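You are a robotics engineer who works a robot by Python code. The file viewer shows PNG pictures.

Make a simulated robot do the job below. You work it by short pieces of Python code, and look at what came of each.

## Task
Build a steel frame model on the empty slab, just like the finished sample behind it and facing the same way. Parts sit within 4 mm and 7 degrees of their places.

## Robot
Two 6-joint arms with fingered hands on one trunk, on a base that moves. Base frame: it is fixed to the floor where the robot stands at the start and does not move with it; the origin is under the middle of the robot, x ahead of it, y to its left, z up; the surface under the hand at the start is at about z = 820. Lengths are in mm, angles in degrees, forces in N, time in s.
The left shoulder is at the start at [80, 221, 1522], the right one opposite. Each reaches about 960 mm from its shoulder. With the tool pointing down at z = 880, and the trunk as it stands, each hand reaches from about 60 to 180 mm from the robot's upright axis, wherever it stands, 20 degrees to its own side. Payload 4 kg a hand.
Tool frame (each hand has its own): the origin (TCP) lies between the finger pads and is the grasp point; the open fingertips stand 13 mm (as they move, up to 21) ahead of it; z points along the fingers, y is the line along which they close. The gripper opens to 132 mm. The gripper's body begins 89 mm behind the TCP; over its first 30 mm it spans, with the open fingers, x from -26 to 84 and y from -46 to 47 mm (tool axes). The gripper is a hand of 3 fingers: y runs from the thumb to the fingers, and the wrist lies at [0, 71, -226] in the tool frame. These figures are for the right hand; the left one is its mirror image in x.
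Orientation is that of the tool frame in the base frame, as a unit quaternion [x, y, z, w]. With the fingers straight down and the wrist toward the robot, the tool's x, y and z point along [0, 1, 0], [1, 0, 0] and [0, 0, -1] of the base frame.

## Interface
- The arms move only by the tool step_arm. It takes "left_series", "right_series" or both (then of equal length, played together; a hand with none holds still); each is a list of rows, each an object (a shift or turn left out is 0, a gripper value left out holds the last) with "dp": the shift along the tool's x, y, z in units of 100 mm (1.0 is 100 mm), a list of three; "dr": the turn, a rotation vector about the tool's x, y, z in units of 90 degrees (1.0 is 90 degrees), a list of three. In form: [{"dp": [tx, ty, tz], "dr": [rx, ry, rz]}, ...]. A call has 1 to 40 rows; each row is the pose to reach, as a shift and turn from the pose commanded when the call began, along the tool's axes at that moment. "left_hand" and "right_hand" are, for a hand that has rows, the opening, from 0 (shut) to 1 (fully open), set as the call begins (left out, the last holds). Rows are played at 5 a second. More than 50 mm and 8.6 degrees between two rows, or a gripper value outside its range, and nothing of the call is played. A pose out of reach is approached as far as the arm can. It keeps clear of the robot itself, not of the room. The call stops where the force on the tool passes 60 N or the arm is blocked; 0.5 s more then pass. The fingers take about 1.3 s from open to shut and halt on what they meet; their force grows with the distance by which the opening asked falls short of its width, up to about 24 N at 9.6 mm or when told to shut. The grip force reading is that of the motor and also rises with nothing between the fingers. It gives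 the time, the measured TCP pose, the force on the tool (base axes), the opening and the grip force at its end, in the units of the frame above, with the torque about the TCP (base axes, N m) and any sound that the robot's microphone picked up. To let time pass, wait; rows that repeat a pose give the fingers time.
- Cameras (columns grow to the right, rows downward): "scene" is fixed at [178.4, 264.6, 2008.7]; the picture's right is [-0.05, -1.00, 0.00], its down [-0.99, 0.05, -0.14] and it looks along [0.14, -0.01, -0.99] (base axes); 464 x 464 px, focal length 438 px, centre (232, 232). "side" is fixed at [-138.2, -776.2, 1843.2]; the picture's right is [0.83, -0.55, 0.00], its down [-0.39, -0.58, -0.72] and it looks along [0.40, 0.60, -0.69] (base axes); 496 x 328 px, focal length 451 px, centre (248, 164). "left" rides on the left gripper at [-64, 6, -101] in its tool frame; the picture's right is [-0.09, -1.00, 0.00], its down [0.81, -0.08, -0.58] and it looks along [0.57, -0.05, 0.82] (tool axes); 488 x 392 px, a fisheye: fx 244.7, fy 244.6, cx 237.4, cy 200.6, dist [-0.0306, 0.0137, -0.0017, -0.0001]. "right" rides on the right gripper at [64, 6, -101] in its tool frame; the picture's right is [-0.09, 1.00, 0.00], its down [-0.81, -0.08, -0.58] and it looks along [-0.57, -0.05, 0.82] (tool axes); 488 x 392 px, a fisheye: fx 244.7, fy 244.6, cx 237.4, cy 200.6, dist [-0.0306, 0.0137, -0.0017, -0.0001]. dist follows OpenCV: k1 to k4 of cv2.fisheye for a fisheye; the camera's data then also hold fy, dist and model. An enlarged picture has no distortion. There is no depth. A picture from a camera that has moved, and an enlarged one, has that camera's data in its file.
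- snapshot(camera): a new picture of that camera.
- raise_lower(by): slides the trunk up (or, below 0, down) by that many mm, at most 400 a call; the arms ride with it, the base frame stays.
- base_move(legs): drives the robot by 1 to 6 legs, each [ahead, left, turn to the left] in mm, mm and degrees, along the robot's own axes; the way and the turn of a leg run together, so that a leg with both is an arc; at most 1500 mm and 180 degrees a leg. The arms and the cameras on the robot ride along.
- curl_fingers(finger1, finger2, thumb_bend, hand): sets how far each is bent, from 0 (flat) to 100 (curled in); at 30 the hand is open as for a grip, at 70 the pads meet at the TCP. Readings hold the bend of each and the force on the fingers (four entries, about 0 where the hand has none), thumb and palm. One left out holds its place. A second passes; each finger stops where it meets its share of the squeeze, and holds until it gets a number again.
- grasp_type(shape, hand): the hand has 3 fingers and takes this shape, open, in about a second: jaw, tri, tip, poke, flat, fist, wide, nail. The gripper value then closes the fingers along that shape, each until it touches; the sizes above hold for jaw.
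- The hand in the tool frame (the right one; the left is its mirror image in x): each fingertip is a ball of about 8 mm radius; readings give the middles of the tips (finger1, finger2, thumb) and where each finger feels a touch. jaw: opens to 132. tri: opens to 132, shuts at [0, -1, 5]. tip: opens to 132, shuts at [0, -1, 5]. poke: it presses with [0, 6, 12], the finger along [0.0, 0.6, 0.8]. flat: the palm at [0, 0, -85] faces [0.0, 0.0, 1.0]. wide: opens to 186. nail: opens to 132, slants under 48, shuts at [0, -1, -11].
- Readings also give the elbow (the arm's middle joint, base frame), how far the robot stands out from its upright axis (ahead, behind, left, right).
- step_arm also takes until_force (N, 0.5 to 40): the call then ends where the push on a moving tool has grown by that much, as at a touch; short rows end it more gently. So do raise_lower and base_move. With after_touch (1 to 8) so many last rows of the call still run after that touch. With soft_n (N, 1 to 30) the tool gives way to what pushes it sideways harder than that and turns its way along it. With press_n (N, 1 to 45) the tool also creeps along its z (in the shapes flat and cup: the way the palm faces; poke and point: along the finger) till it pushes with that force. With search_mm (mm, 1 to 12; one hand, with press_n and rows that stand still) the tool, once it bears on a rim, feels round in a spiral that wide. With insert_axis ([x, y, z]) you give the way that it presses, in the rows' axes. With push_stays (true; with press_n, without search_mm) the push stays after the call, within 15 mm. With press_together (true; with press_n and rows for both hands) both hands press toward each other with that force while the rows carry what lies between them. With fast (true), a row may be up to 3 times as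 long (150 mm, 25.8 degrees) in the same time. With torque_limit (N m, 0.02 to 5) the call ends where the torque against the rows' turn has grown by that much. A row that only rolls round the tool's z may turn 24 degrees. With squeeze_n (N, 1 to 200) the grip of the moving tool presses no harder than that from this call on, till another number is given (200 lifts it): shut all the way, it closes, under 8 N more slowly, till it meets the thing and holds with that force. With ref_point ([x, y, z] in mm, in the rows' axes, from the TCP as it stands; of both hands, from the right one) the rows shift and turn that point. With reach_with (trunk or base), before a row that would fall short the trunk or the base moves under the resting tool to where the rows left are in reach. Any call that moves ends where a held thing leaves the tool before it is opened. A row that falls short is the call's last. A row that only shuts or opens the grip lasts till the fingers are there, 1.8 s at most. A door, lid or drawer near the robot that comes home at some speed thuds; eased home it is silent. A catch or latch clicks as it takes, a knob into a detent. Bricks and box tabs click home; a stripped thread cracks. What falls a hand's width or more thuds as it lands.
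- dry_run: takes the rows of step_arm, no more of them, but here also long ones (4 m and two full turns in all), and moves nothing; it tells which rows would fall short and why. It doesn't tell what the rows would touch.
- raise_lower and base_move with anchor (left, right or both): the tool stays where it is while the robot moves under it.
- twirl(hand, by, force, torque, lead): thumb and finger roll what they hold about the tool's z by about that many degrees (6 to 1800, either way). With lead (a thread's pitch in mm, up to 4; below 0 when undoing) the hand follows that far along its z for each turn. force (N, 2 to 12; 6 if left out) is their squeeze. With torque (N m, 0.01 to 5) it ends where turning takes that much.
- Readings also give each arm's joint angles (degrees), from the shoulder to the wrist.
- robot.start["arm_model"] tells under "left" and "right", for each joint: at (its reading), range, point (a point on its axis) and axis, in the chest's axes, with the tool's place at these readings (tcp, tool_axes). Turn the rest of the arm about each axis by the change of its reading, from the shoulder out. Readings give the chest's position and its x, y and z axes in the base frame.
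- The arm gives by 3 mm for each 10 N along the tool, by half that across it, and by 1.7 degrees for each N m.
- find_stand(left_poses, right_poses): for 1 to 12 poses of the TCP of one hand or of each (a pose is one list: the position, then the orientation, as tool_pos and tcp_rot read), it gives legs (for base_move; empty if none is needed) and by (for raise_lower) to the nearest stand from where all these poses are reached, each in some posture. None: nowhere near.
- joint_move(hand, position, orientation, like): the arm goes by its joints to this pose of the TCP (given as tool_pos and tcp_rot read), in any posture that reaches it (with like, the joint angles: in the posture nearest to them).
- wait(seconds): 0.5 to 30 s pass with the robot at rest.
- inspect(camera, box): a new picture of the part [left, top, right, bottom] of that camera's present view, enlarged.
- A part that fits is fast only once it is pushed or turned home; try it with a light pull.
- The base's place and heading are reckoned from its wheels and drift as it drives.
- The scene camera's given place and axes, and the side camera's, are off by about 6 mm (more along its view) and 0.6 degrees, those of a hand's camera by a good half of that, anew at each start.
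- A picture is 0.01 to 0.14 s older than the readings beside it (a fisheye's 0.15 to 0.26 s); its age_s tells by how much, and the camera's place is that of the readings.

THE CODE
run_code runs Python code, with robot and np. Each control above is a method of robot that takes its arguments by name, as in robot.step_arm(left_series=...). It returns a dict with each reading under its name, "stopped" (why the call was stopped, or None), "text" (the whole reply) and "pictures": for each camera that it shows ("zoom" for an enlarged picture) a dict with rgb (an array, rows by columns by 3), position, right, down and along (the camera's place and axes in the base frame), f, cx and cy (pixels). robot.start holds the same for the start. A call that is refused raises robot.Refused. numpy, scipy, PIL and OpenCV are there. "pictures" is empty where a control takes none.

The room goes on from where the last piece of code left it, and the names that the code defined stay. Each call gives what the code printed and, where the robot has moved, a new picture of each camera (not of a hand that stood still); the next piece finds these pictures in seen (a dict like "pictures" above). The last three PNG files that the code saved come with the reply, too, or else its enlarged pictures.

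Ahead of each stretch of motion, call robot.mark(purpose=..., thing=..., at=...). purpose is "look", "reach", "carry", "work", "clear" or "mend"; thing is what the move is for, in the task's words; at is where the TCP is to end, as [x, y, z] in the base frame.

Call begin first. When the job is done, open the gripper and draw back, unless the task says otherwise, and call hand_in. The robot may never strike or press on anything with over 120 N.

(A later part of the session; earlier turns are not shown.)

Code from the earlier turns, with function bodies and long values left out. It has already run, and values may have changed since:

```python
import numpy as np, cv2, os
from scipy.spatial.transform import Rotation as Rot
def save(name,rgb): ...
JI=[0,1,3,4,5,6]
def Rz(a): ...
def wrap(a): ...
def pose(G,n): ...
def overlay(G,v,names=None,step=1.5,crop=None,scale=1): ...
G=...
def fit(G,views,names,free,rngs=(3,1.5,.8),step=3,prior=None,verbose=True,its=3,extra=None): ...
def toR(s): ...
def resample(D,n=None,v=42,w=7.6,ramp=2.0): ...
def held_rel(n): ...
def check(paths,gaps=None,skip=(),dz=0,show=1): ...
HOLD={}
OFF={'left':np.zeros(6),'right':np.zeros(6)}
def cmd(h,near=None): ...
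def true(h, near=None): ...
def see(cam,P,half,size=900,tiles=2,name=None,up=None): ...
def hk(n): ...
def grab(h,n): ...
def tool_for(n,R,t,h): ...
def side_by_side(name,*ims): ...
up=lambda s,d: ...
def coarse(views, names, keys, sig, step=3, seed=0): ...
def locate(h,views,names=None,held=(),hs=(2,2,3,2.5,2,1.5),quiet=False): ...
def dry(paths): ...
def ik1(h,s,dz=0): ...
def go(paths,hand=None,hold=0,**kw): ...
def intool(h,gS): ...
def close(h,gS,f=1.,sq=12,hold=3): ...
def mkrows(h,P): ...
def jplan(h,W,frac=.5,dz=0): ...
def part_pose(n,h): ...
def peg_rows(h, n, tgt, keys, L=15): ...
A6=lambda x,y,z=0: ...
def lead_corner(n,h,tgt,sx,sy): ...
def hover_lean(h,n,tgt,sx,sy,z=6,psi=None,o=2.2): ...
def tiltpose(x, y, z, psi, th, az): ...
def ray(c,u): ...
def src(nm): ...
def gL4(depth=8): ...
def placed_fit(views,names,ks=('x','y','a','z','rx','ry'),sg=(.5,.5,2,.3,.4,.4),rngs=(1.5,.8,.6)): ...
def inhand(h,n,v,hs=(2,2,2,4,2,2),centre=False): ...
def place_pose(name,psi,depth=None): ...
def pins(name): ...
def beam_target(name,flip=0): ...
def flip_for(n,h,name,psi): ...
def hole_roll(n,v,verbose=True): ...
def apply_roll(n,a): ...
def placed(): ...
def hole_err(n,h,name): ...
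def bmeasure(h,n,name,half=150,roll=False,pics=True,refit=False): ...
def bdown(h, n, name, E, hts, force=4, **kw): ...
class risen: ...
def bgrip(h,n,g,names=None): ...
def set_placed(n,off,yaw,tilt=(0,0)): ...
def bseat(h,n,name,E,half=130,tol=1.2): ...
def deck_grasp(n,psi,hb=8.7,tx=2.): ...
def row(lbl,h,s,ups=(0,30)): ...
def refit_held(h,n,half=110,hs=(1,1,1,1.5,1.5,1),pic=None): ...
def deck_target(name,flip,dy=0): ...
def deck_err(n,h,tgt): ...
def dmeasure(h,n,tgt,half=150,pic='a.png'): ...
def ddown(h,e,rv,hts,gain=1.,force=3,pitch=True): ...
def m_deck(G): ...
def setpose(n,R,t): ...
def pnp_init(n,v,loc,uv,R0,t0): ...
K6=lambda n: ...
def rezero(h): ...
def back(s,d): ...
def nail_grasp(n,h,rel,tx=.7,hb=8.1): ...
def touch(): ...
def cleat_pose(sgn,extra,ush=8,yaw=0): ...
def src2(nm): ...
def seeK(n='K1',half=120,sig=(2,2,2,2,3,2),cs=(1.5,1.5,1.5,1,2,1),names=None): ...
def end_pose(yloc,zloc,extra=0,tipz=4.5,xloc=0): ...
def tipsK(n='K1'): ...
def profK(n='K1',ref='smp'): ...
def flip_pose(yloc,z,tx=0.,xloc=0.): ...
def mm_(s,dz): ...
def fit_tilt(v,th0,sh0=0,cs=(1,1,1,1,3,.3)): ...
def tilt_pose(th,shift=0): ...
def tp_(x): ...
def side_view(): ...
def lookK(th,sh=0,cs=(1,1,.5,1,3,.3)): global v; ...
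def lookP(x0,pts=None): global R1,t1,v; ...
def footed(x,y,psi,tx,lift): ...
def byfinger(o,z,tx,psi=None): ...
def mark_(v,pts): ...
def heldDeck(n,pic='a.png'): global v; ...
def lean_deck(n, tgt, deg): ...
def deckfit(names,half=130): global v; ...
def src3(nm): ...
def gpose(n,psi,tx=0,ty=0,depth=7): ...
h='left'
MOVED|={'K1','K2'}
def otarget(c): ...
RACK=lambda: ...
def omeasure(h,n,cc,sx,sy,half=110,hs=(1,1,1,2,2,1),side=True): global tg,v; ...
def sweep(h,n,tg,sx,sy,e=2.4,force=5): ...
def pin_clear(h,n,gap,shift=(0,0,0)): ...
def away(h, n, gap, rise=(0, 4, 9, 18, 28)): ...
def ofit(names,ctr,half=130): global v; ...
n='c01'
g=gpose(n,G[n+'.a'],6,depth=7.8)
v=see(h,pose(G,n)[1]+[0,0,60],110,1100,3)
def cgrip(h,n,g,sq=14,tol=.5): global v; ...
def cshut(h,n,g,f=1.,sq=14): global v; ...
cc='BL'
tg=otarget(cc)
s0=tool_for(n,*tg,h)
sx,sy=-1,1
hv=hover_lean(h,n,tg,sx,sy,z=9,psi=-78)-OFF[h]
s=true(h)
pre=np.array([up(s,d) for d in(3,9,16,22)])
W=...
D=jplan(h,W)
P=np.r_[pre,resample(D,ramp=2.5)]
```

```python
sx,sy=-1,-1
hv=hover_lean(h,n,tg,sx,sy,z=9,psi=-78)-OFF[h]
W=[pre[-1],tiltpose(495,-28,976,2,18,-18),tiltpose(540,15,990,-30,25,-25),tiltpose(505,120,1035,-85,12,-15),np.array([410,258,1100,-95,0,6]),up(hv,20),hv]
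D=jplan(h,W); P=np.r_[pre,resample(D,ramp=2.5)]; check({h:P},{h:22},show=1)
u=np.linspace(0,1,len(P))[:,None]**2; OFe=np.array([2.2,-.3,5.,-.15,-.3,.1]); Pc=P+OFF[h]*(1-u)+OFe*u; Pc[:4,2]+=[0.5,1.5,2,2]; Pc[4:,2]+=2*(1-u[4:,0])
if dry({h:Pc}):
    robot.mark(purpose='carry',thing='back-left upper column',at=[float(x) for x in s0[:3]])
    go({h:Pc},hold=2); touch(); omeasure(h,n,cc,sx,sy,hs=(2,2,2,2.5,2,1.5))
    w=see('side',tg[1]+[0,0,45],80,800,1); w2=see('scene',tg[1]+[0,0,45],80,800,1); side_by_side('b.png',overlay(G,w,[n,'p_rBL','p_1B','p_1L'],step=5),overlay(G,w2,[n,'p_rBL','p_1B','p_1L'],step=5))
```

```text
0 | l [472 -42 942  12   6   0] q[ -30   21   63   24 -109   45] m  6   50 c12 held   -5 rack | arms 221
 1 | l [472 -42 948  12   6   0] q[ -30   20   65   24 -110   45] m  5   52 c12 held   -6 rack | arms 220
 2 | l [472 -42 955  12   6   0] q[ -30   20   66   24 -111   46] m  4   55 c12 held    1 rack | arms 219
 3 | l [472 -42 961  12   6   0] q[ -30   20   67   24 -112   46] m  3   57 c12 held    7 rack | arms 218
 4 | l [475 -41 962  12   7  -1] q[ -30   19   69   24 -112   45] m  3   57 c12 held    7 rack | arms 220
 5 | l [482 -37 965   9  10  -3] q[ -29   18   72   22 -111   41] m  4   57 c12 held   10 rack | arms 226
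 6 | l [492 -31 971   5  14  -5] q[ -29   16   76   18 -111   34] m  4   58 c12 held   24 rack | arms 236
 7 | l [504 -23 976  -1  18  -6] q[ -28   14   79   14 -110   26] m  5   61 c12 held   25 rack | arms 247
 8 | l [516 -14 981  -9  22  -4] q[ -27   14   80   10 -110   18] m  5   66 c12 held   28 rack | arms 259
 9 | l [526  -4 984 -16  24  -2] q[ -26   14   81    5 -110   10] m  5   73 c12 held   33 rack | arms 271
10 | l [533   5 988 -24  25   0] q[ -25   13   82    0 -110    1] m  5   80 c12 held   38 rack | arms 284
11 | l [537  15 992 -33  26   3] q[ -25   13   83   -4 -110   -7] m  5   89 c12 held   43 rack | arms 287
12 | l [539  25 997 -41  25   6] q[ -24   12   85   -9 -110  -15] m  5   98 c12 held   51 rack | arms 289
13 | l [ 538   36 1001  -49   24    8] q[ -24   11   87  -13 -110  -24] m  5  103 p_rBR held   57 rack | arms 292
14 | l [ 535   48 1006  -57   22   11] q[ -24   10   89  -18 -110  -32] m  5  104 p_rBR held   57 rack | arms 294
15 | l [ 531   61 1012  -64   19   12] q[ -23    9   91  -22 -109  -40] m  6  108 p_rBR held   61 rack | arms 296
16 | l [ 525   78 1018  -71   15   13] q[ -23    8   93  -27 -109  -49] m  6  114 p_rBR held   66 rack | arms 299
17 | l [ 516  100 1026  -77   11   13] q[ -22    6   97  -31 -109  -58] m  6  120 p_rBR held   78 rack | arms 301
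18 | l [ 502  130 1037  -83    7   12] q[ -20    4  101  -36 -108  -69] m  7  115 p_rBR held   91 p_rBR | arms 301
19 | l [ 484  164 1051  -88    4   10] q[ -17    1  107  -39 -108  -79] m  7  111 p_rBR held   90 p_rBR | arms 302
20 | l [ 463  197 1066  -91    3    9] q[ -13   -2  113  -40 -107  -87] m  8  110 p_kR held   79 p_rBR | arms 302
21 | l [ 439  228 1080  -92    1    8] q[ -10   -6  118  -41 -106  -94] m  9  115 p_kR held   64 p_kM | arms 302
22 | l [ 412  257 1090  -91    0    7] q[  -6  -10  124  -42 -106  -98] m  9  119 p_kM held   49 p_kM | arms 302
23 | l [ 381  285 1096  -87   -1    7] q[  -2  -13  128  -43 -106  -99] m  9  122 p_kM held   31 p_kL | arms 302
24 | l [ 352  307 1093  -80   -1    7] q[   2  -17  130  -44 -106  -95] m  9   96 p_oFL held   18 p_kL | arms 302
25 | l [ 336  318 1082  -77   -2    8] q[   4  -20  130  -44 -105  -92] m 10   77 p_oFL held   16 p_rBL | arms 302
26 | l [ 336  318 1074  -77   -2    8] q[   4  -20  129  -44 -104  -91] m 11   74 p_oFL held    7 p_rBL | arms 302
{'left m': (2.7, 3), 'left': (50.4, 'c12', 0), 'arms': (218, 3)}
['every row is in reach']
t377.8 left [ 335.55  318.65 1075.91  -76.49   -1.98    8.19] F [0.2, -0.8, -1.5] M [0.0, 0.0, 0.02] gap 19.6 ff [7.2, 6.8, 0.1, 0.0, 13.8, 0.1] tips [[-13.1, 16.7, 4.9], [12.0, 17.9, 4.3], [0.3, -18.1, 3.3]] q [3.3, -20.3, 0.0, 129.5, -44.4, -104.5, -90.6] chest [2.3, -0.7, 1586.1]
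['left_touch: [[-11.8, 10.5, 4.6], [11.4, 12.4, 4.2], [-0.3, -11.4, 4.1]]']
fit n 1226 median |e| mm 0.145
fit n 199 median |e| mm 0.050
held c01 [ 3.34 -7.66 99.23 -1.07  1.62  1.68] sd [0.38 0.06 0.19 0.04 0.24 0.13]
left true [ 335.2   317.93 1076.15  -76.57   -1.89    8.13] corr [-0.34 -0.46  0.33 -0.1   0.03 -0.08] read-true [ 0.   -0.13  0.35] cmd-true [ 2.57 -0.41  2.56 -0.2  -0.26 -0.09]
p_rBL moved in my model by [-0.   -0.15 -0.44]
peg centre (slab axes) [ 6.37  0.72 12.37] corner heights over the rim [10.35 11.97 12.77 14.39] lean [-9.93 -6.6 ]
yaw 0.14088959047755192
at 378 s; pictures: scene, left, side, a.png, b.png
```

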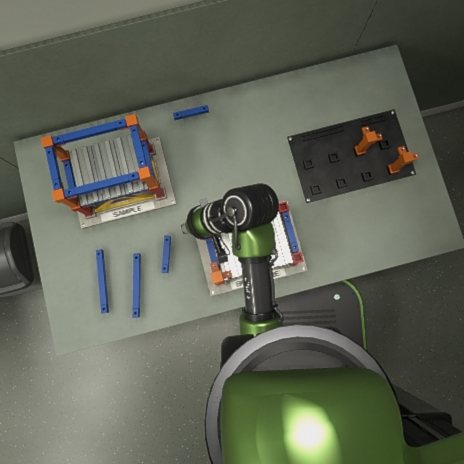

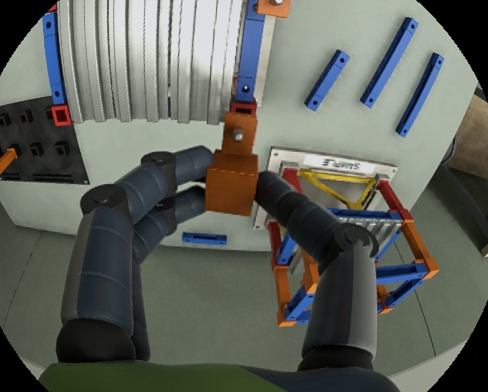

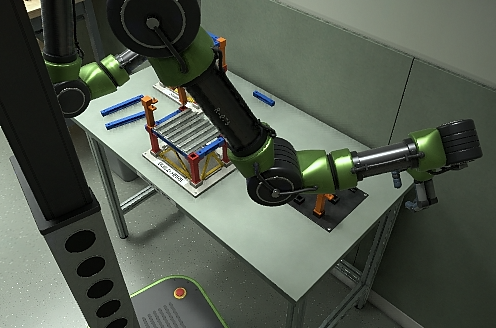

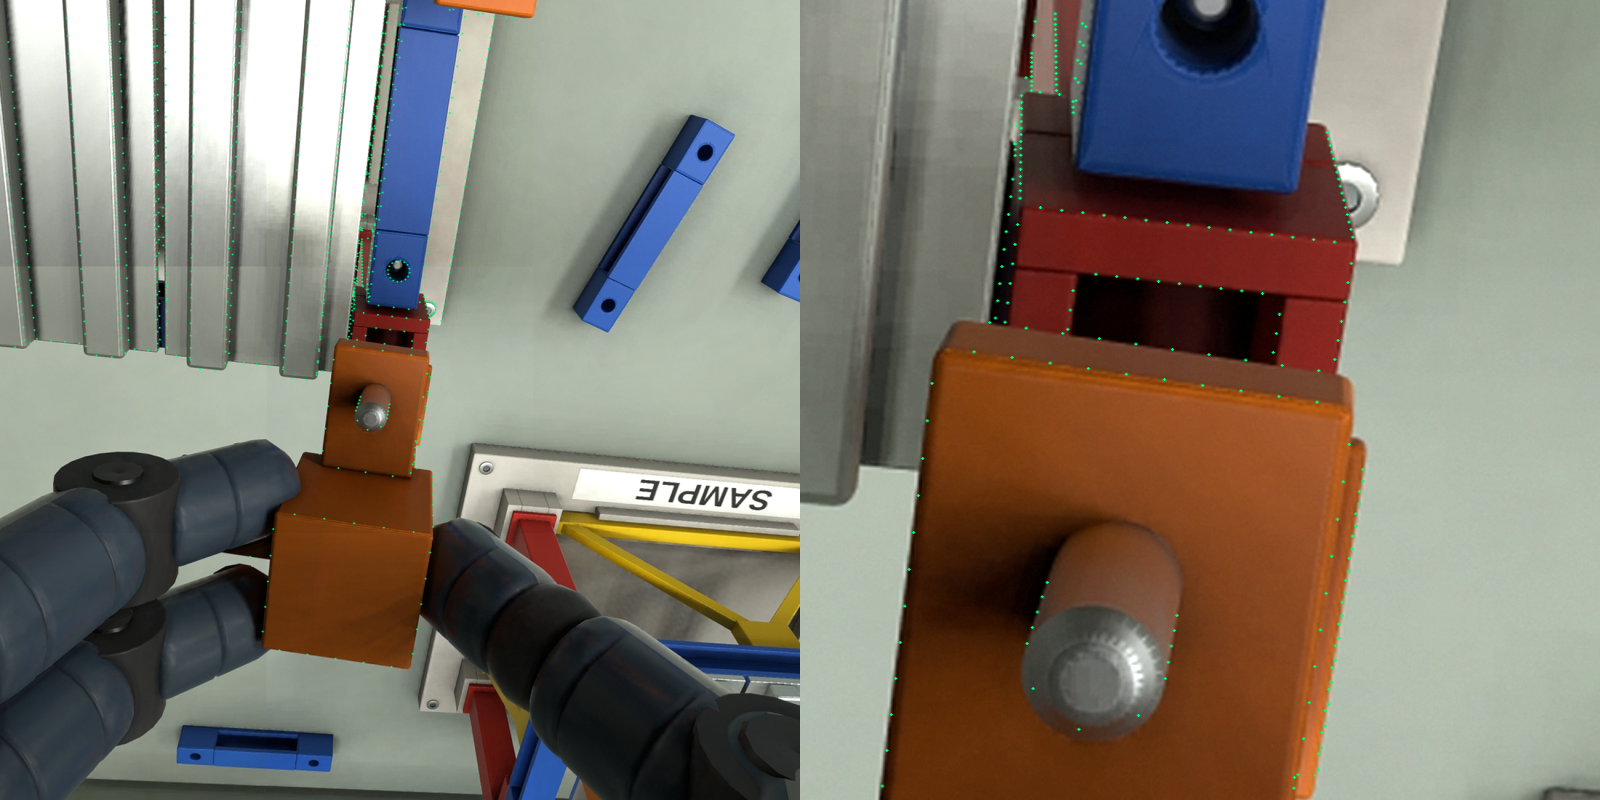

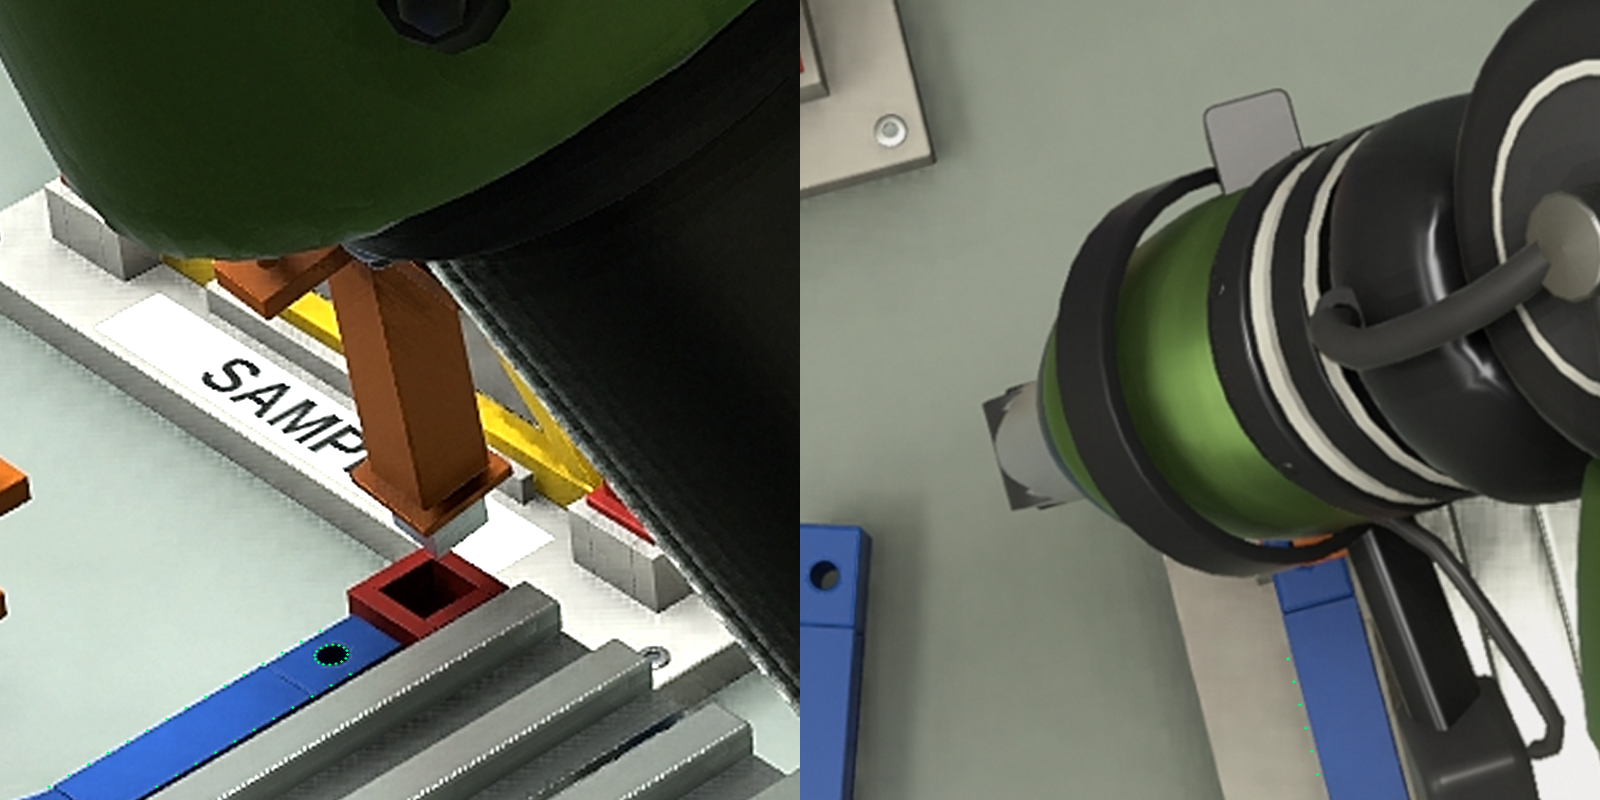

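```python
def omeasure2(h,n,cc,sx,sy,half=110,hs=(1,1,1,2,2,1),side=True,zs=22):
    global v,tg,w
    R,t=otarget(cc); v=see(h,t+[0,0,35],half,1300,3); vs=[v]; r_='p_r'+cc
    if side:
        w=see('side',t+[0,0,zs],36,800,1); w['caps']=[]; vs.append(w)
    locate(h,[v],names=['slab']+[p for p in placed() if p[2] in 'r1ko'])
    ks=[r_+'.x',r_+'.y',r_+'.a']; b=np.array([G[k] for k in ks])
    fit(G,[v],[r_],ks,rngs=(1,.6),step=1,prior={k:(G[k],s_) for k,s_ in zip(ks,(.4,.4,.4))},verbose=False); print(r_,'moved in my model by',np.array([G[k] for k in ks])-b)
    ks=hk(n); coarse(vs,[n],ks,hs,step=2); sd=fit(G,vs,[n],ks,rngs=(1,.6,.5),step=1.2,prior={k:(G[k],2) for k in ks}); Rr,tr=held_rel(n)
    print('held',np.array([G[k] for k in ks]),'sd',np.array([sd[k] for k in ks]),'head',Rr@[0,0,G['cT']-7]+tr)
    tg=otarget(cc); lead_corner(n,h,tg,sx,sy); print('yaw %.2f'%np.degrees(Rot.from_matrix(tg[0].T@part_pose(n,h)[0]).as_rotvec())[2])
    w2=see(h,t+[0,0,5],28,800,1)
    side_by_side('a.png',overlay(G,w2,[n,r_],step=1.5),overlay(G,w,[n,r_]+[p for p in placed() if p[2] in '1k'],step=2) if side else cv2.resize(overlay(G,v,['slab',n]+placed(),step=4),(800,800),interpolation=cv2.INTER_AREA))
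omeasure2(h,n,cc,sx,sy)
```

```text
fit n 1231 median |e| mm 0.147
left true [ 335.49  317.93 1075.91  -76.59   -1.91    8.07] corr [ 0.05 -0.43  0.17 -0.1   0.1  -0.1 ] read-true [-0.29 -0.13  0.59] cmd-true [ 2.28 -0.41  2.81 -0.18 -0.24 -0.03]
p_rBL moved in my model by [ 0.09 -0.02 -0.28]
fit n 516 median |e| mm 0.096
held [ 2.83 -7.66 99.25 -1.06  1.31  1.82] sd [0.05 0.05 0.08 0.04 0.04 0.11] head [-0.07  0.04  2.77]
peg centre (slab axes) [ 5.87  0.71 12.  ] corner heights over the rim [10.02 11.66 12.35 13.98] lean [-9.58 -6.62]
yaw 0.25
at 378 s; pictures: a.png
```

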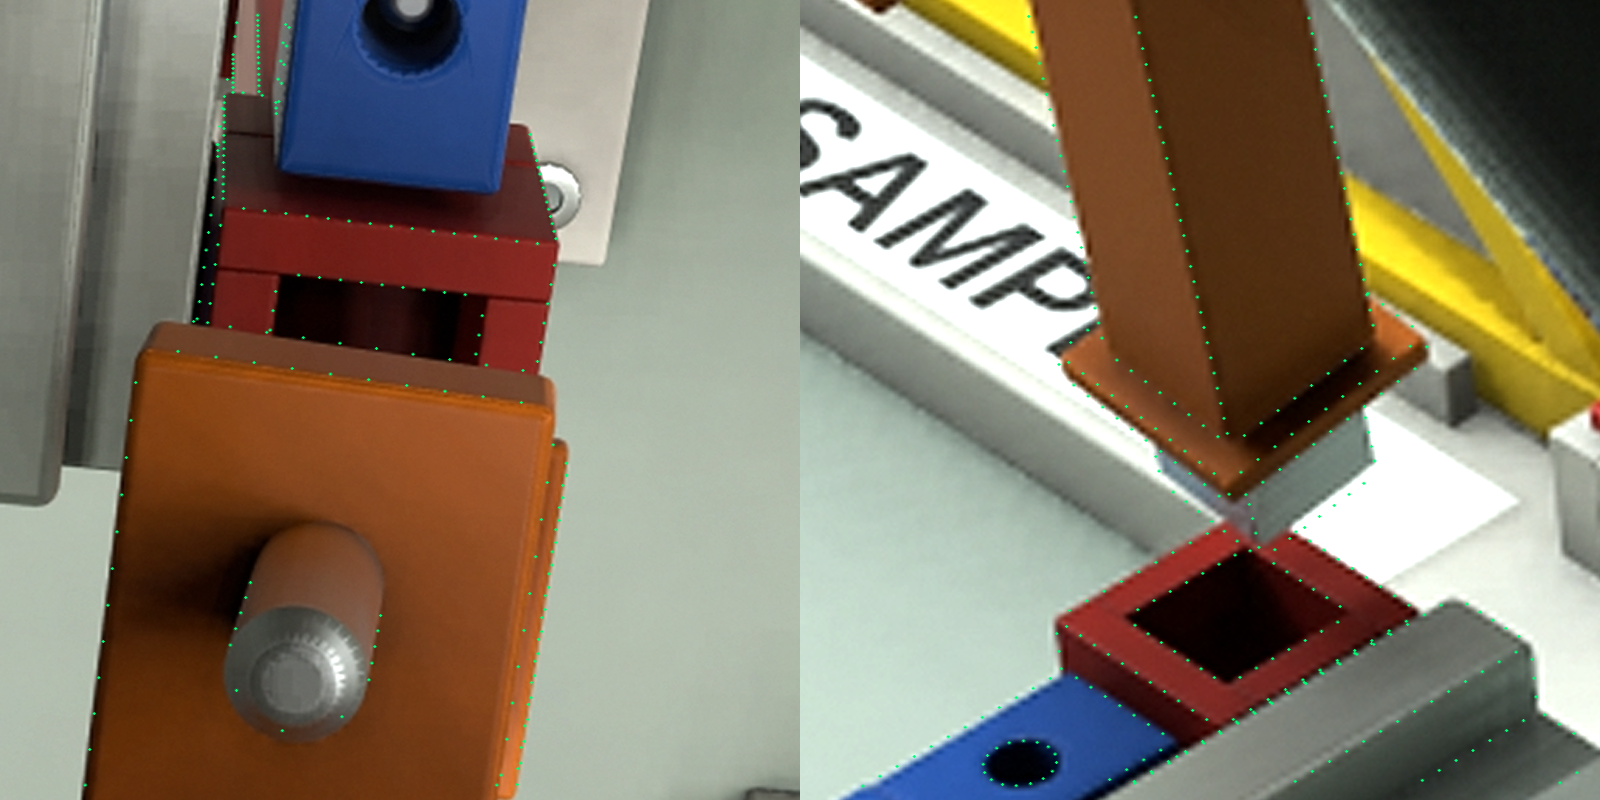

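```python
gl0=G['gl']; fit(G,[w],[n],['gl'],rngs=(1.8,1.,.6),step=1,verbose=False); print('peg length',G['gl']); GL=G['gl']; G['gl']=gl0
def corner_in(h,n,tg,sx,sy,lx=7,ly=6.6,o=2.4,force=2.):
    # bring the lead corner (real peg 14 long) about 1.3 mm under the rim, over the open hole
    w_=7*(np.tan(np.radians(lx))+np.tan(np.radians(ly))); ctr,lo=lead_corner(n,h,tg,sx,sy)
    ds=[d for d in(-6,-3.5,-1.8) if d>-ctr[2]+.5]+[-.6,.3,1.,1.6]
    P=peg_rows(h,n,tg,[(-o*sx,-o*sy,d,lx*sx,ly*sy) for d in ds]); P[:,3]=cmd(h)[3]+wrap(P[:,3]-cmd(h)[3])
    print('margins',[round(ik1(h,s_-OFF[h])[1]) for s_ in P]); return go({h:P},until_force=force)
corner_in(h,n,tg,sx,sy); touch(); omeasure2(h,n,cc,sx,sy,zs=16)
```

```text
peg length 13.535996473675205
peg centre (slab axes) [ 5.87  0.71 12.  ] corner heights over the rim [10.02 11.66 12.35 13.98] lean [-9.58 -6.62]
margins [9, 9, 10, 10, 10, 10, 10]
t380.0 left [ 337.26  321.39 1064.63  -76.68   -1.72    5.43] F [0.0, -0.6, -1.6] M [0.0, 0.0, 0.03] gap 19.7 ff [7.4, 6.9, 0.1, 0.0, 14.2, 0.0] tips [[-13.1, 16.7, 4.9], [12.0, 17.9, 4.3], [0.3, -18.1, 3.3]] q [4.8, -18.6, 0.0, 126.6, -43.8, -104.8, -92.5] chest [2.3, -0.6, 1586.0]
  >> stopped in row 7 (left hand): the force on the tool changed by as much as was asked; the commanded pose now lies on the row's line, as far along as the tool got []
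['left_touch: [[-11.2, 10.8, 5.3], [11.6, 12.2, 4.6], [-0.7, -11.8, 4.0]]']
fit n 1213 median |e| mm 0.139
left true [ 337.01  321.35 1065.2   -76.74   -1.58    5.4 ] corr [-0.28  0.27  0.63 -0.15 -0.   -0.06] read-true [ 0.19 -0.15 -0.8 ] cmd-true [ 2.09 -1.7   2.81 -0.22 -0.58 -0.02]
p_rBL moved in my model by [-0.06  0.02 -0.07]
fit n 501 median |e| mm 0.107
held [ 3.84 -7.15 99.57 -1.37  1.8   1.86] sd [0.06 0.07 0.08 0.05 0.04 0.12] head [0.13 0.   3.07]
peg centre (slab axes) [4.08 2.37 0.23] corner heights over the rim [-1.41  0.06  0.39  1.86] lean [-7.45 -5.93]
yaw 0.10
at 380 s; pictures: scene, left, side, a.png
```

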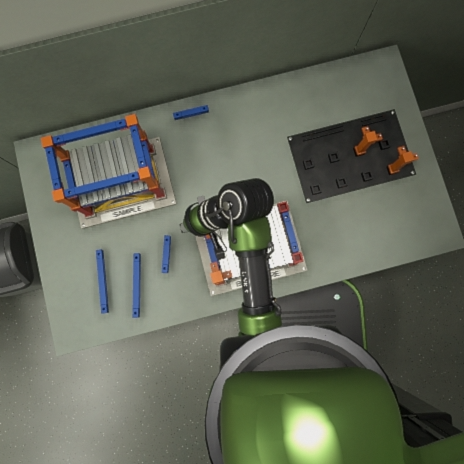

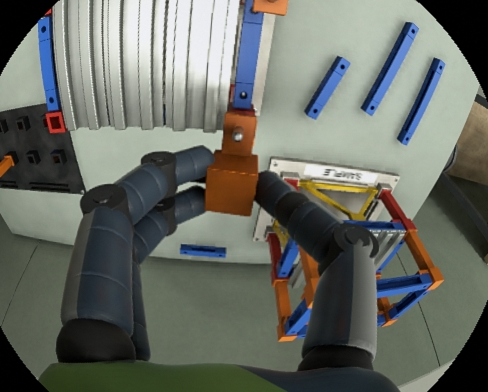

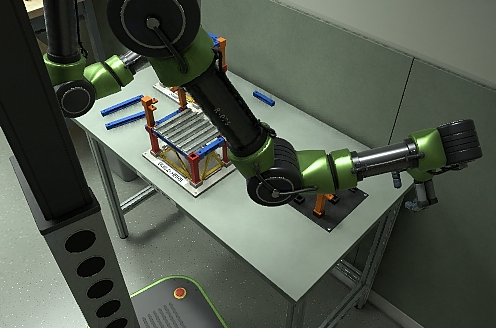

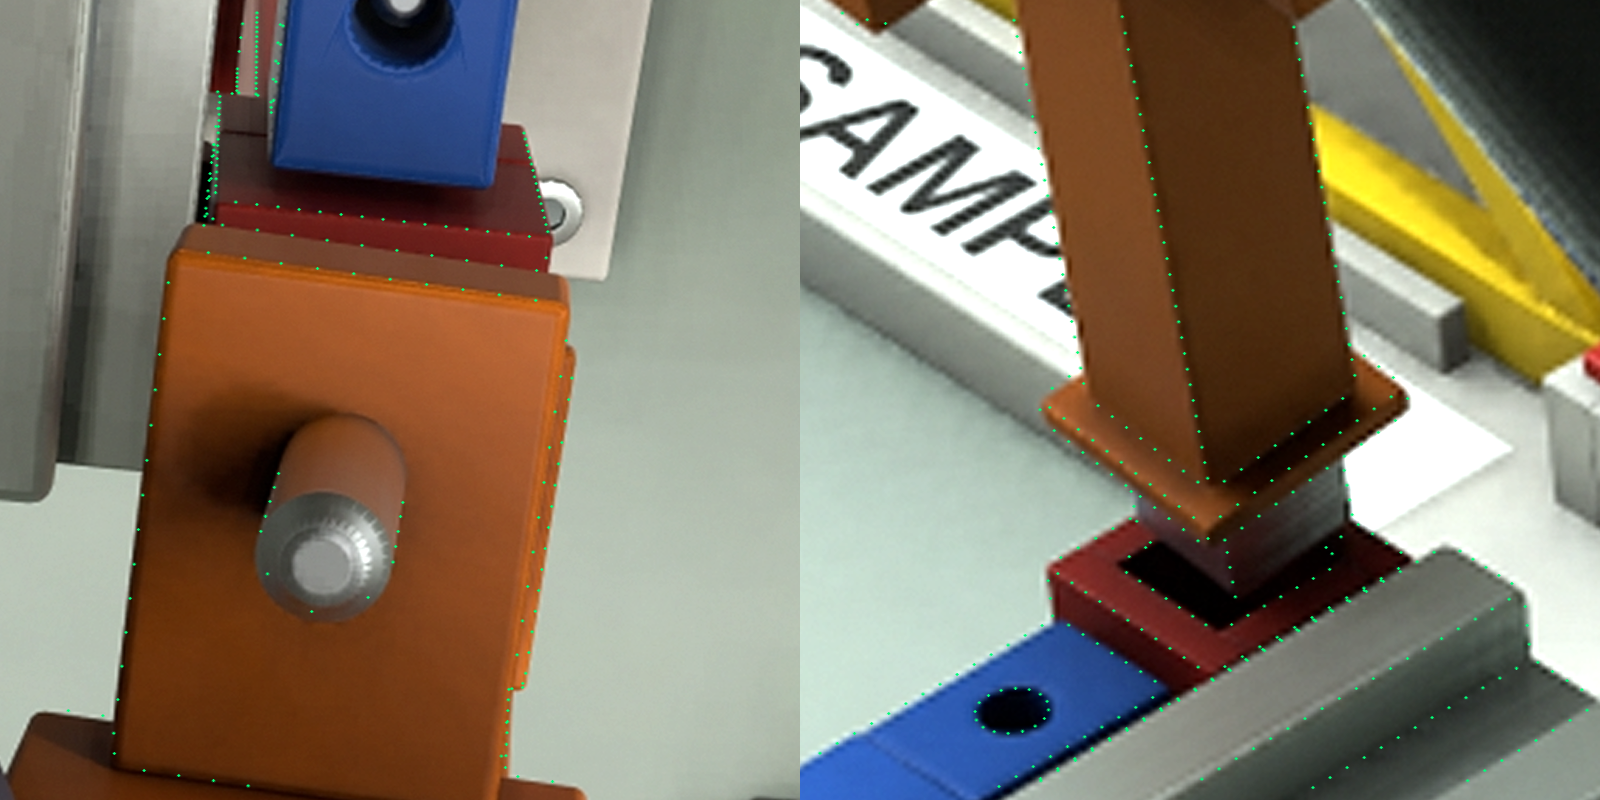

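```python
def sweep(h,n,tg,sx,sy,e=2.4,force=5,want=-2.7):
    ctr,lo=lead_corner(n,h,tg,sx,sy); c=up(cmd(h),min(0,want-lo)); sh=A6(e*sx-ctr[0],e*sy-ctr[1])
    P=np.array([c+sh*.08,up(c,-.2)+sh*.35,up(c,-.5)+sh*.7,up(c,-.9)+sh,up(c,-2.1)+sh,up(c,-3.4)+sh,up(c,-4.5)+sh*.97]); return go({h:P},until_force=force)
sweep(h,n,tg,sx,sy); touch(); omeasure2(h,n,cc,sx,sy,zs=14)
```

```text
peg centre (slab axes) [4.08 2.37 0.23] corner heights over the rim [-1.41  0.06  0.39  1.86] lean [-7.45 -5.93]
t382.1 left [ 333.26  315.55 1064.69  -76.64   -2.13    5.66] F [0.3, 0.6, 0.5] M [0.04, -0.01, 0.0] gap 20.2 ff [7.5, 7.2, 0.0, 0.0, 15.0, 0.0] tips [[-13.1, 16.7, 4.9], [12.0, 17.9, 4.3], [0.3, -18.1, 3.3]] q [2.9, -19.5, 0.0, 127.0, -44.3, -105.4, -90.7] chest [2.2, -0.6, 1586.0]
  >> stopped in row 7 (left hand): the force on the tool changed by as much as was asked; the commanded pose now lies on the row's line, as far along as the tool got []
['left_touch: [[-10.3, 12.3, 4.7], [12.3, 11.8, 4.0], [0.3, -12.0, 4.3]]']
fit n 1016 median |e| mm 0.143
left true [ 332.9   314.63 1063.36  -76.67   -2.05    5.54] corr [-0.22 -0.74 -1.17 -0.1   0.09 -0.02] read-true [ 0.3   0.77 -0.16] cmd-true [ 1.08 -0.79  2.52 -0.29 -0.11 -0.17]
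p_rBL moved in my model by [ 0.16 -0.26 -0.5 ]
fit n 622 median |e| mm 0.105
held [  7.42 -10.08  98.81   0.58   3.97   1.67] sd [0.05 0.04 0.06 0.03 0.04 0.09] head [0.05 0.3  2.82]
peg centre (slab axes) [ 2.78  1.38 -0.12] corner heights over the rim [-2.32 -0.27  0.03  2.08] lean [-9.67 -8.33]
yaw 0.99
at 382 s; pictures: scene, left, side, a.png
```

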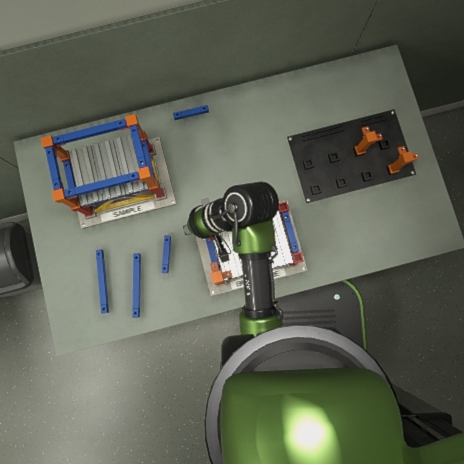

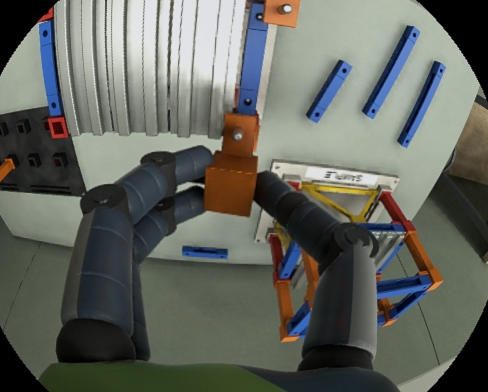

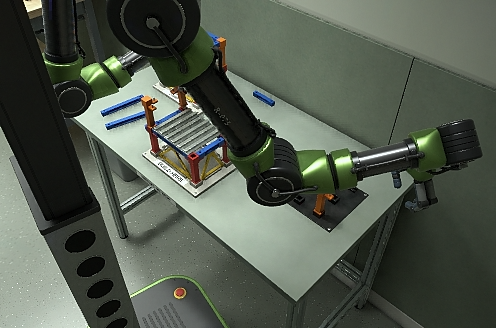

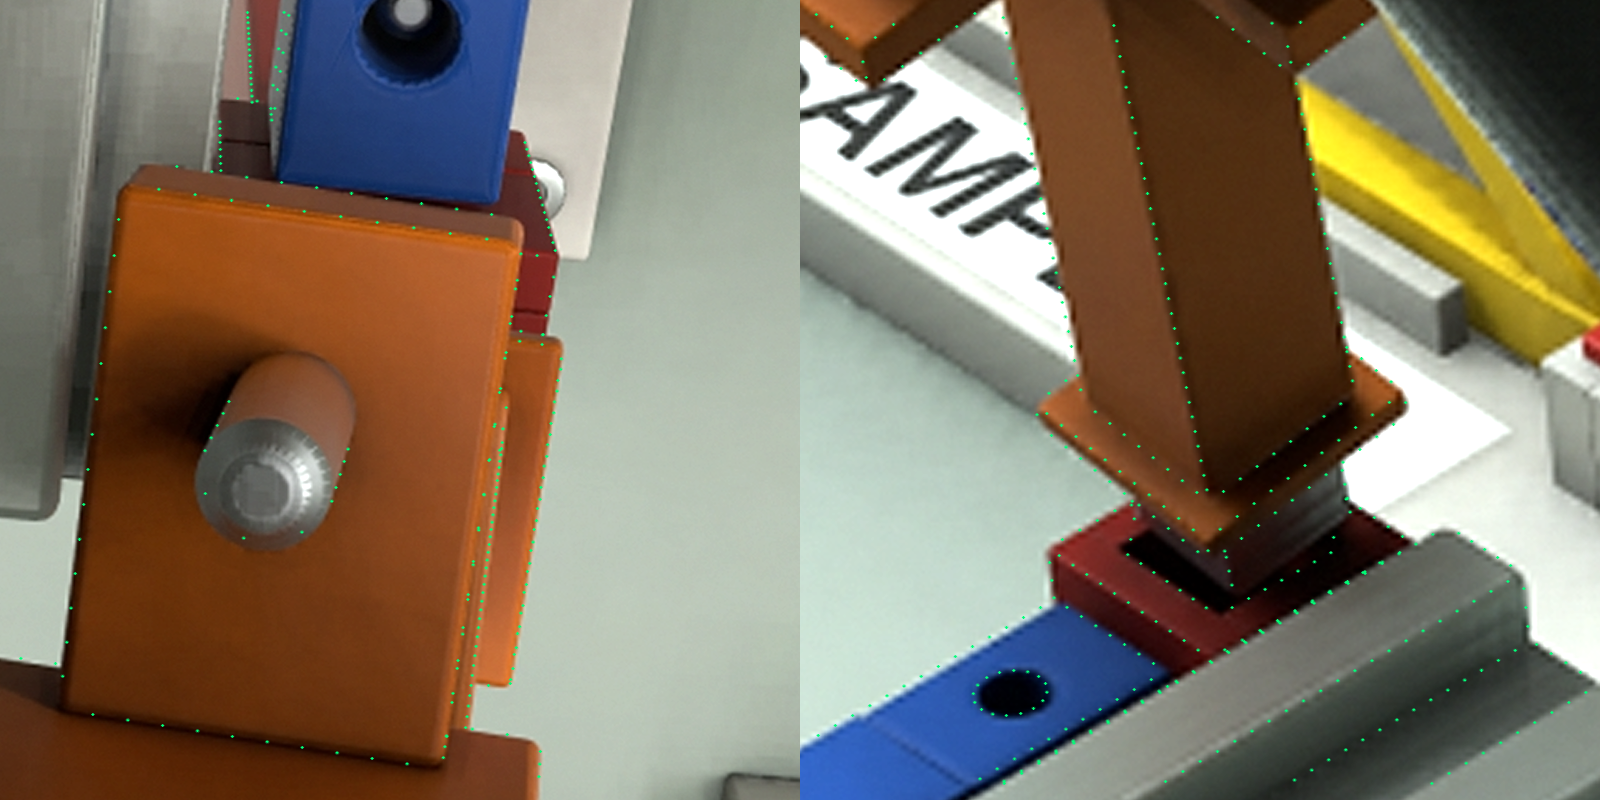

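```python
ctr,lo=lead_corner(n,h,tg,sx,sy); c=cmd(h); sh=A6(1.3*sx-ctr[0],1.3*sy-ctr[1])
P=np.array([up(c,1.6),up(c,1.9)+sh*.4,up(c,1.7)+sh*.8,up(c,1.3)+sh]); go({h:P},hold=1); touch(); omeasure2(h,n,cc,sx,sy,zs=14)
```

```text
peg centre (slab axes) [ 2.78  1.38 -0.12] corner heights over the rim [-2.32 -0.27  0.03  2.08] lean [-9.67 -8.33]
t384.2 left [ 329.02  310.96 1063.21  -76.6    -1.9     5.16] F [-0.9, 1.2, 0.2] M [0.13, -0.03, -0.03] gap 19.6 ff [7.2, 7.0, 0.1, 0.0, 15.1, 0.0] tips [[-13.1, 16.7, 4.9], [12.0, 17.9, 4.3], [0.3, -18.1, 3.3]] q [2.2, -19.9, 0.0, 127.4, -44.2, -106.3, -90.5] chest [2.1, -0.7, 1586.1]
['left_touch: [[-10.6, 12.0, 4.5], [12.1, 11.2, 4.4], [-0.2, -11.6, 4.1]]']
fit n 842 median |e| mm 0.164
left true [ 329.57  311.2  1064.04  -76.67   -1.83    5.01] corr [ 0.72  0.48  1.02 -0.1   0.12 -0.07] read-true [-0.57 -0.4  -0.14] cmd-true [ 0.99 -0.84  3.13 -0.29 -0.34  0.36]
p_rBL moved in my model by [ 0.28 -0.5  -0.51]
fit n 659 median |e| mm 0.119
held [  8.63 -10.7   98.94   0.97   4.69   1.83] sd [0.05 0.04 0.06 0.03 0.04 0.09] head [0.03 0.3  3.12]
peg centre (slab axes) [-1.01 -0.43  0.36] corner heights over the rim [-1.88  0.21  0.52  2.61] lean [-9.87 -8.48]
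yaw 1.36
at 384 s; pictures: scene, left, side, a.png
```

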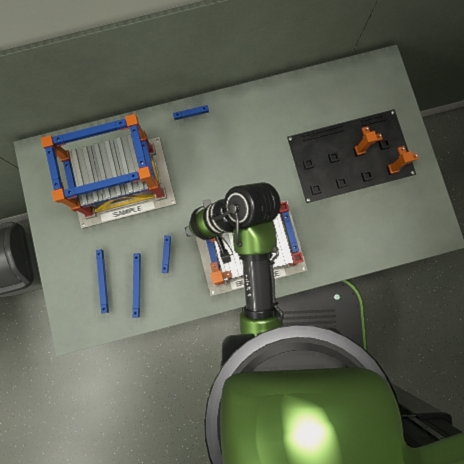

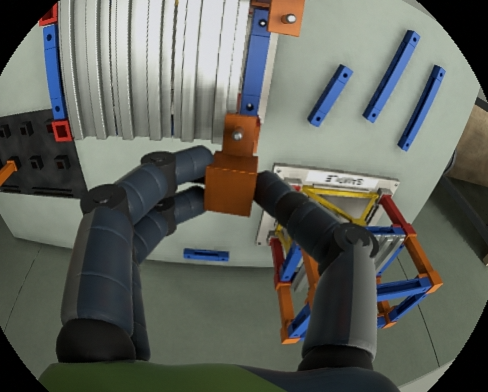

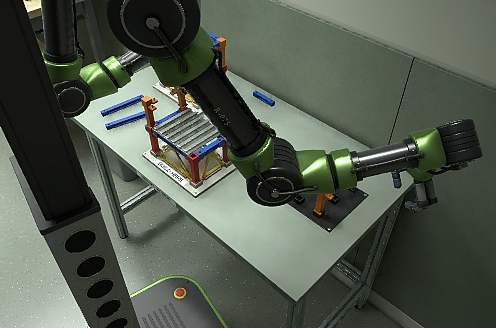

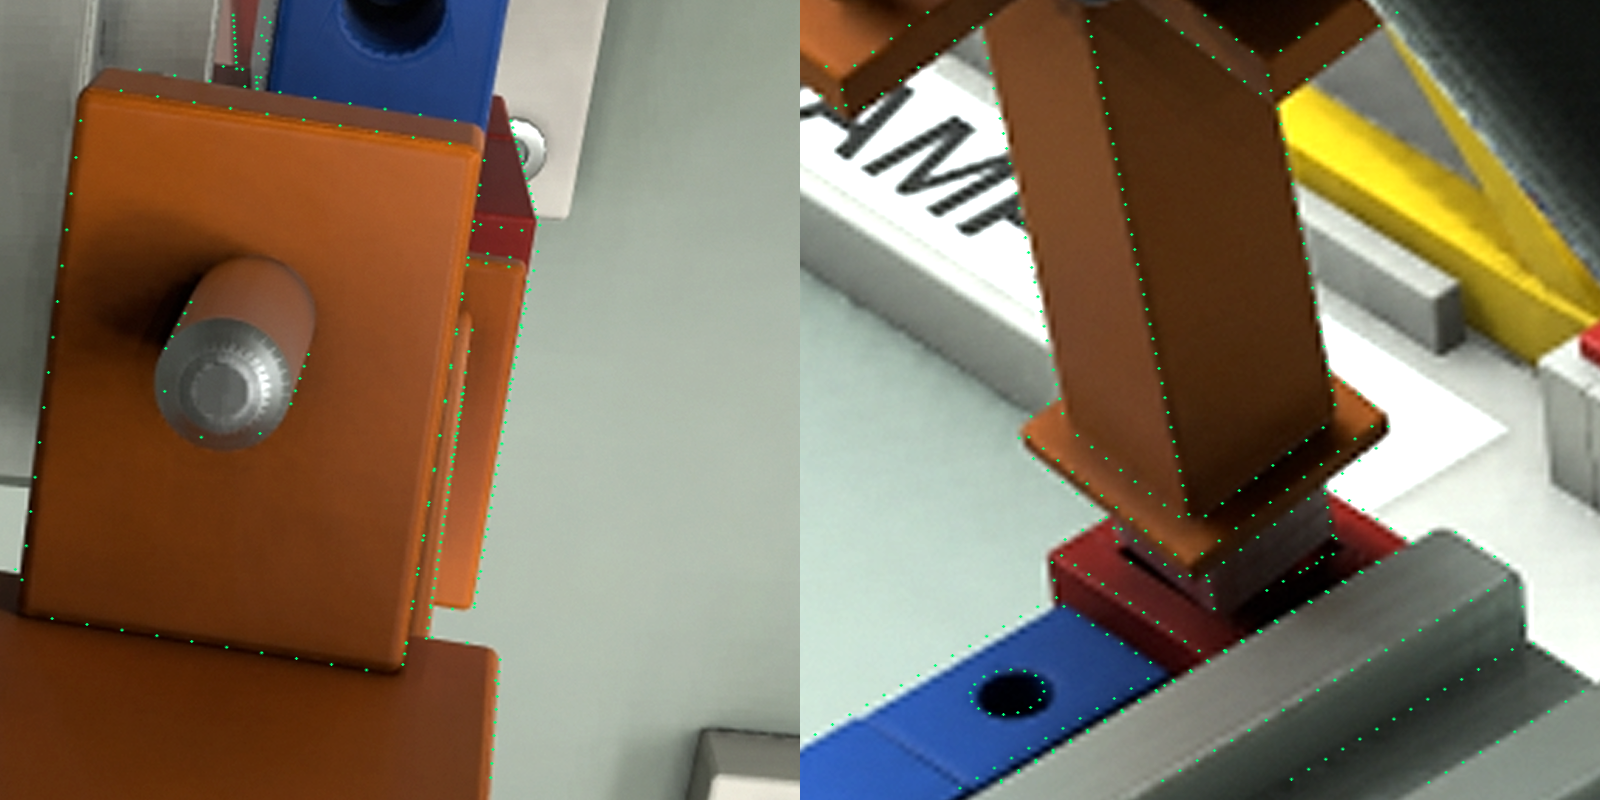

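```python
c=cmd(h); P=np.array([up(c,d) for d in(-1,-2,-3,-4,-4.8)]); go({h:P},until_force=4); touch(); omeasure2(h,n,cc,sx,sy,zs=14)
```

```text
t385.6 left [ 328.18  310.52 1058.75  -76.61   -1.83    5.12] F [0.4, 1.6, -0.7] M [0.11, -0.02, -0.01] gap 19.6 ff [7.4, 6.8, 0.0, 0.0, 14.9, 0.1] tips [[-13.1, 16.7, 4.9], [12.0, 17.9, 4.3], [0.3, -18.1, 3.3]] q [2.2, -20.2, 0.0, 126.7, -44.0, -105.7, -89.8] chest [2.0, -0.7, 1586.1]
['left_touch: [[-10.9, 12.5, 5.3], [12.0, 12.3, 4.4], [0.1, -12.7, 3.8]]']
fit n 831 median |e| mm 0.163
left true [ 328.07  310.79 1059.3   -76.56   -1.69    5.03] corr [-0.02  0.46  0.68 -0.16  0.05  0.06] read-true [ 0.03  0.51 -0.8 ] cmd-true [ 2.5  -0.44  3.07 -0.4  -0.48  0.34]
p_rBL moved in my model by [ 0.16 -0.07 -0.4 ]
fit n 690 median |e| mm 0.116
held [ 11.19 -11.59  99.29   1.51   6.06   1.93] sd [0.04 0.04 0.06 0.03 0.04 0.08] head [0.27 0.27 3.81]
peg centre (slab axes) [ 0.22  0.46 -4.42] corner heights over the rim [-6.88 -4.69 -4.15 -1.96] lean [-11.21  -8.89]
yaw 1.86
at 386 s; pictures: scene, left, side, a.png
```

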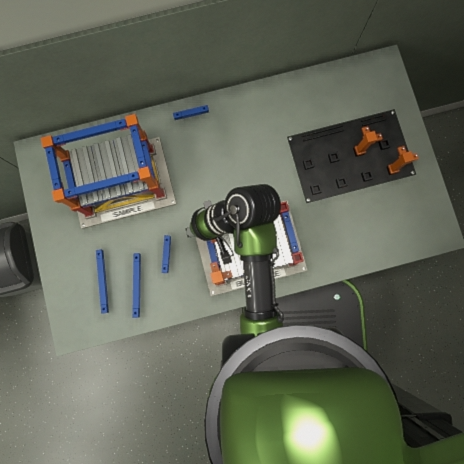

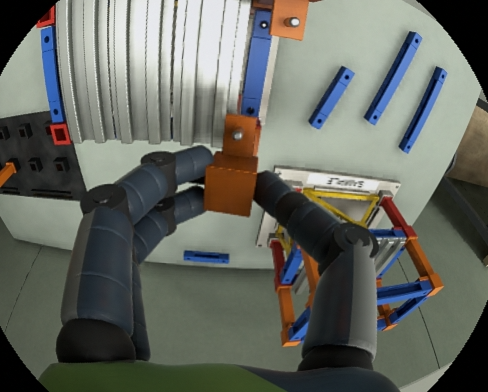

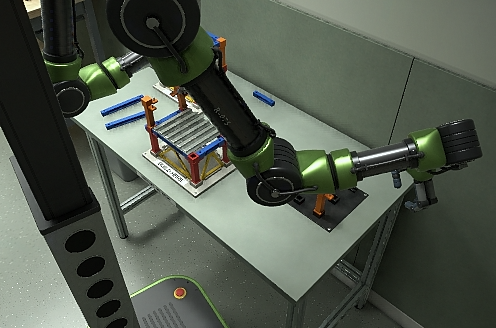

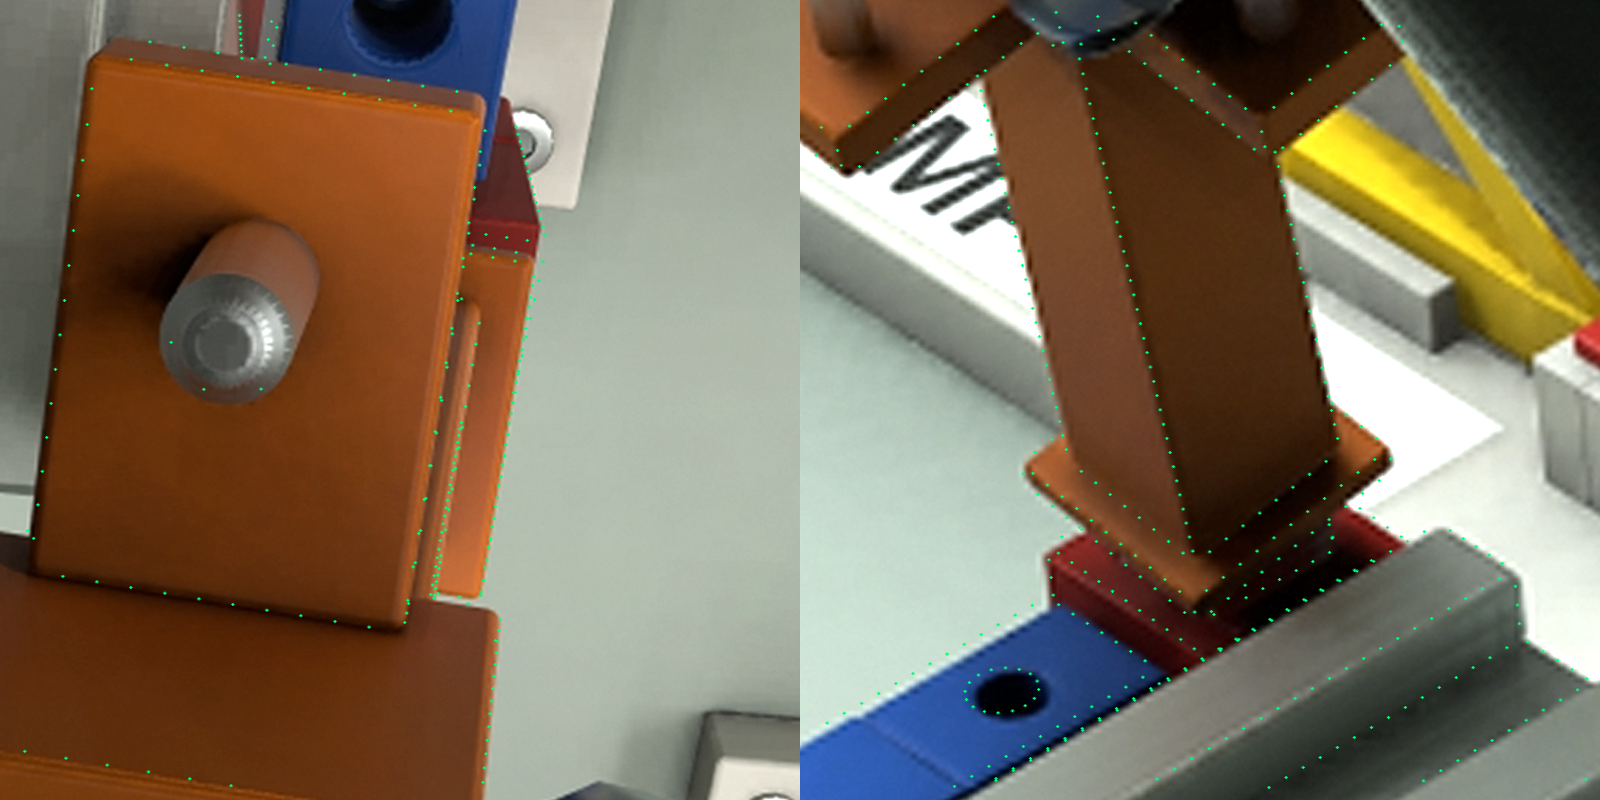

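```python
print([G[k] for k in K6('p_rBL')]); G['p_rBL.x'],G['p_rBL.y'],G['p_rBL.a']=345.8,332.7,-77.9; tg=otarget(cc)
s1=tool_for(n,*tg,h); print(s1,ik1(h,s1),ik1(h,up(s1,30)))
def home(h,n,tgt,force=6,over=2.5):
    R,t=tgt; Rw,tw=part_pose(n,h); A=Rz(G['slab.a']); ln=np.degrees((A.T@R@(R.T@Rw[:,2]-[0,0,1]))[:2]); ct=A.T@(tw+Rw@[0,0,-15]-t); d0=-ct[2]
    K=[(d0+.2,.8),(d0+.8,.55),(d0+2,.3),(max(8,d0+4),.12),(11,.03),(14,0),(15+over*.5,0),(15+over,0)]
    P=peg_rows(h,n,tgt,[(ct[0]*f,ct[1]*f,d,*(ln*f)) for d,f in K]); P[:,3]=cmd(h)[3]+wrap(P[:,3]-cmd(h)[3])
    print('margins',[round(ik1(h,s_-OFF[h])[1]) for s_ in P])
    return go({h:P},until_force=force)
if ik1(h,s1)[1]>3:
    home(h,n,tg); touch(); omeasure2(h,n,cc,sx,sy,zs=14)
```

```text
[np.float64(346.27862196620043), np.float64(331.8881577257378), np.float64(0.15), np.float64(-79.95685493830786), 0, 0]
[ 345.78  333.45 1052.24  -75.83    7.04   -6.52] (array([  14.48,   -9.47,    0.  ,  118.15,  -35.54, -110.38, -105.29]), np.float64(4.621504222096561)) (array([  14.48,   -8.22,    0.  ,  122.15,  -36.82, -114.62, -108.65]), np.float64(0.3844949466345611))
margins [8, 7, 5, 4, 4, 4, 5, 5]
t387.7 left [ 345.02  332.75 1052.23  -76.07    6.48   -6.16] F [0.6, 1.3, 4.7] M [0.1, -0.01, 0.02] gap 20.1 ff [7.8, 6.9, 0.0, 0.1, 16.0, 0.0] tips [[-13.1, 16.7, 4.9], [12.0, 17.9, 4.3], [0.3, -18.1, 3.3]] q [14.0, -10.1, 0.0, 118.6, -36.0, -109.9, -104.9] chest [1.9, -0.8, 1586.2]
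['left_touch: [[-10.5, 11.5, 5.2], [13.1, 12.1, 3.9], [0.9, -11.9, 3.5]]']
fit n 1231 median |e| mm 0.146
left true [ 345.44  332.18 1053.73  -75.92    6.01   -6.19] corr [ 0.71 -1.53  1.59  0.45  0.15  0.14] read-true [ 0.76  0.12 -3.83] cmd-true [ 2.83  0.84 -0.92 -0.31  0.55  0.01]
p_rBL moved in my model by [-0.15 -0.57  0.09]
fit n 519 median |e| mm 0.094
held [ 11.6  -10.66  98.71   0.87   6.28   1.54] sd [0.06 0.05 0.07 0.04 0.04 0.11] head [0.39 0.16 3.15]
peg centre (slab axes) [  0.8    0.43 -12.88] corner heights over the rim [-12.99 -12.88 -12.87 -12.77] lean [-0.48 -0.42]
yaw 0.28
at 388 s; pictures: scene, left, side, a.png
```

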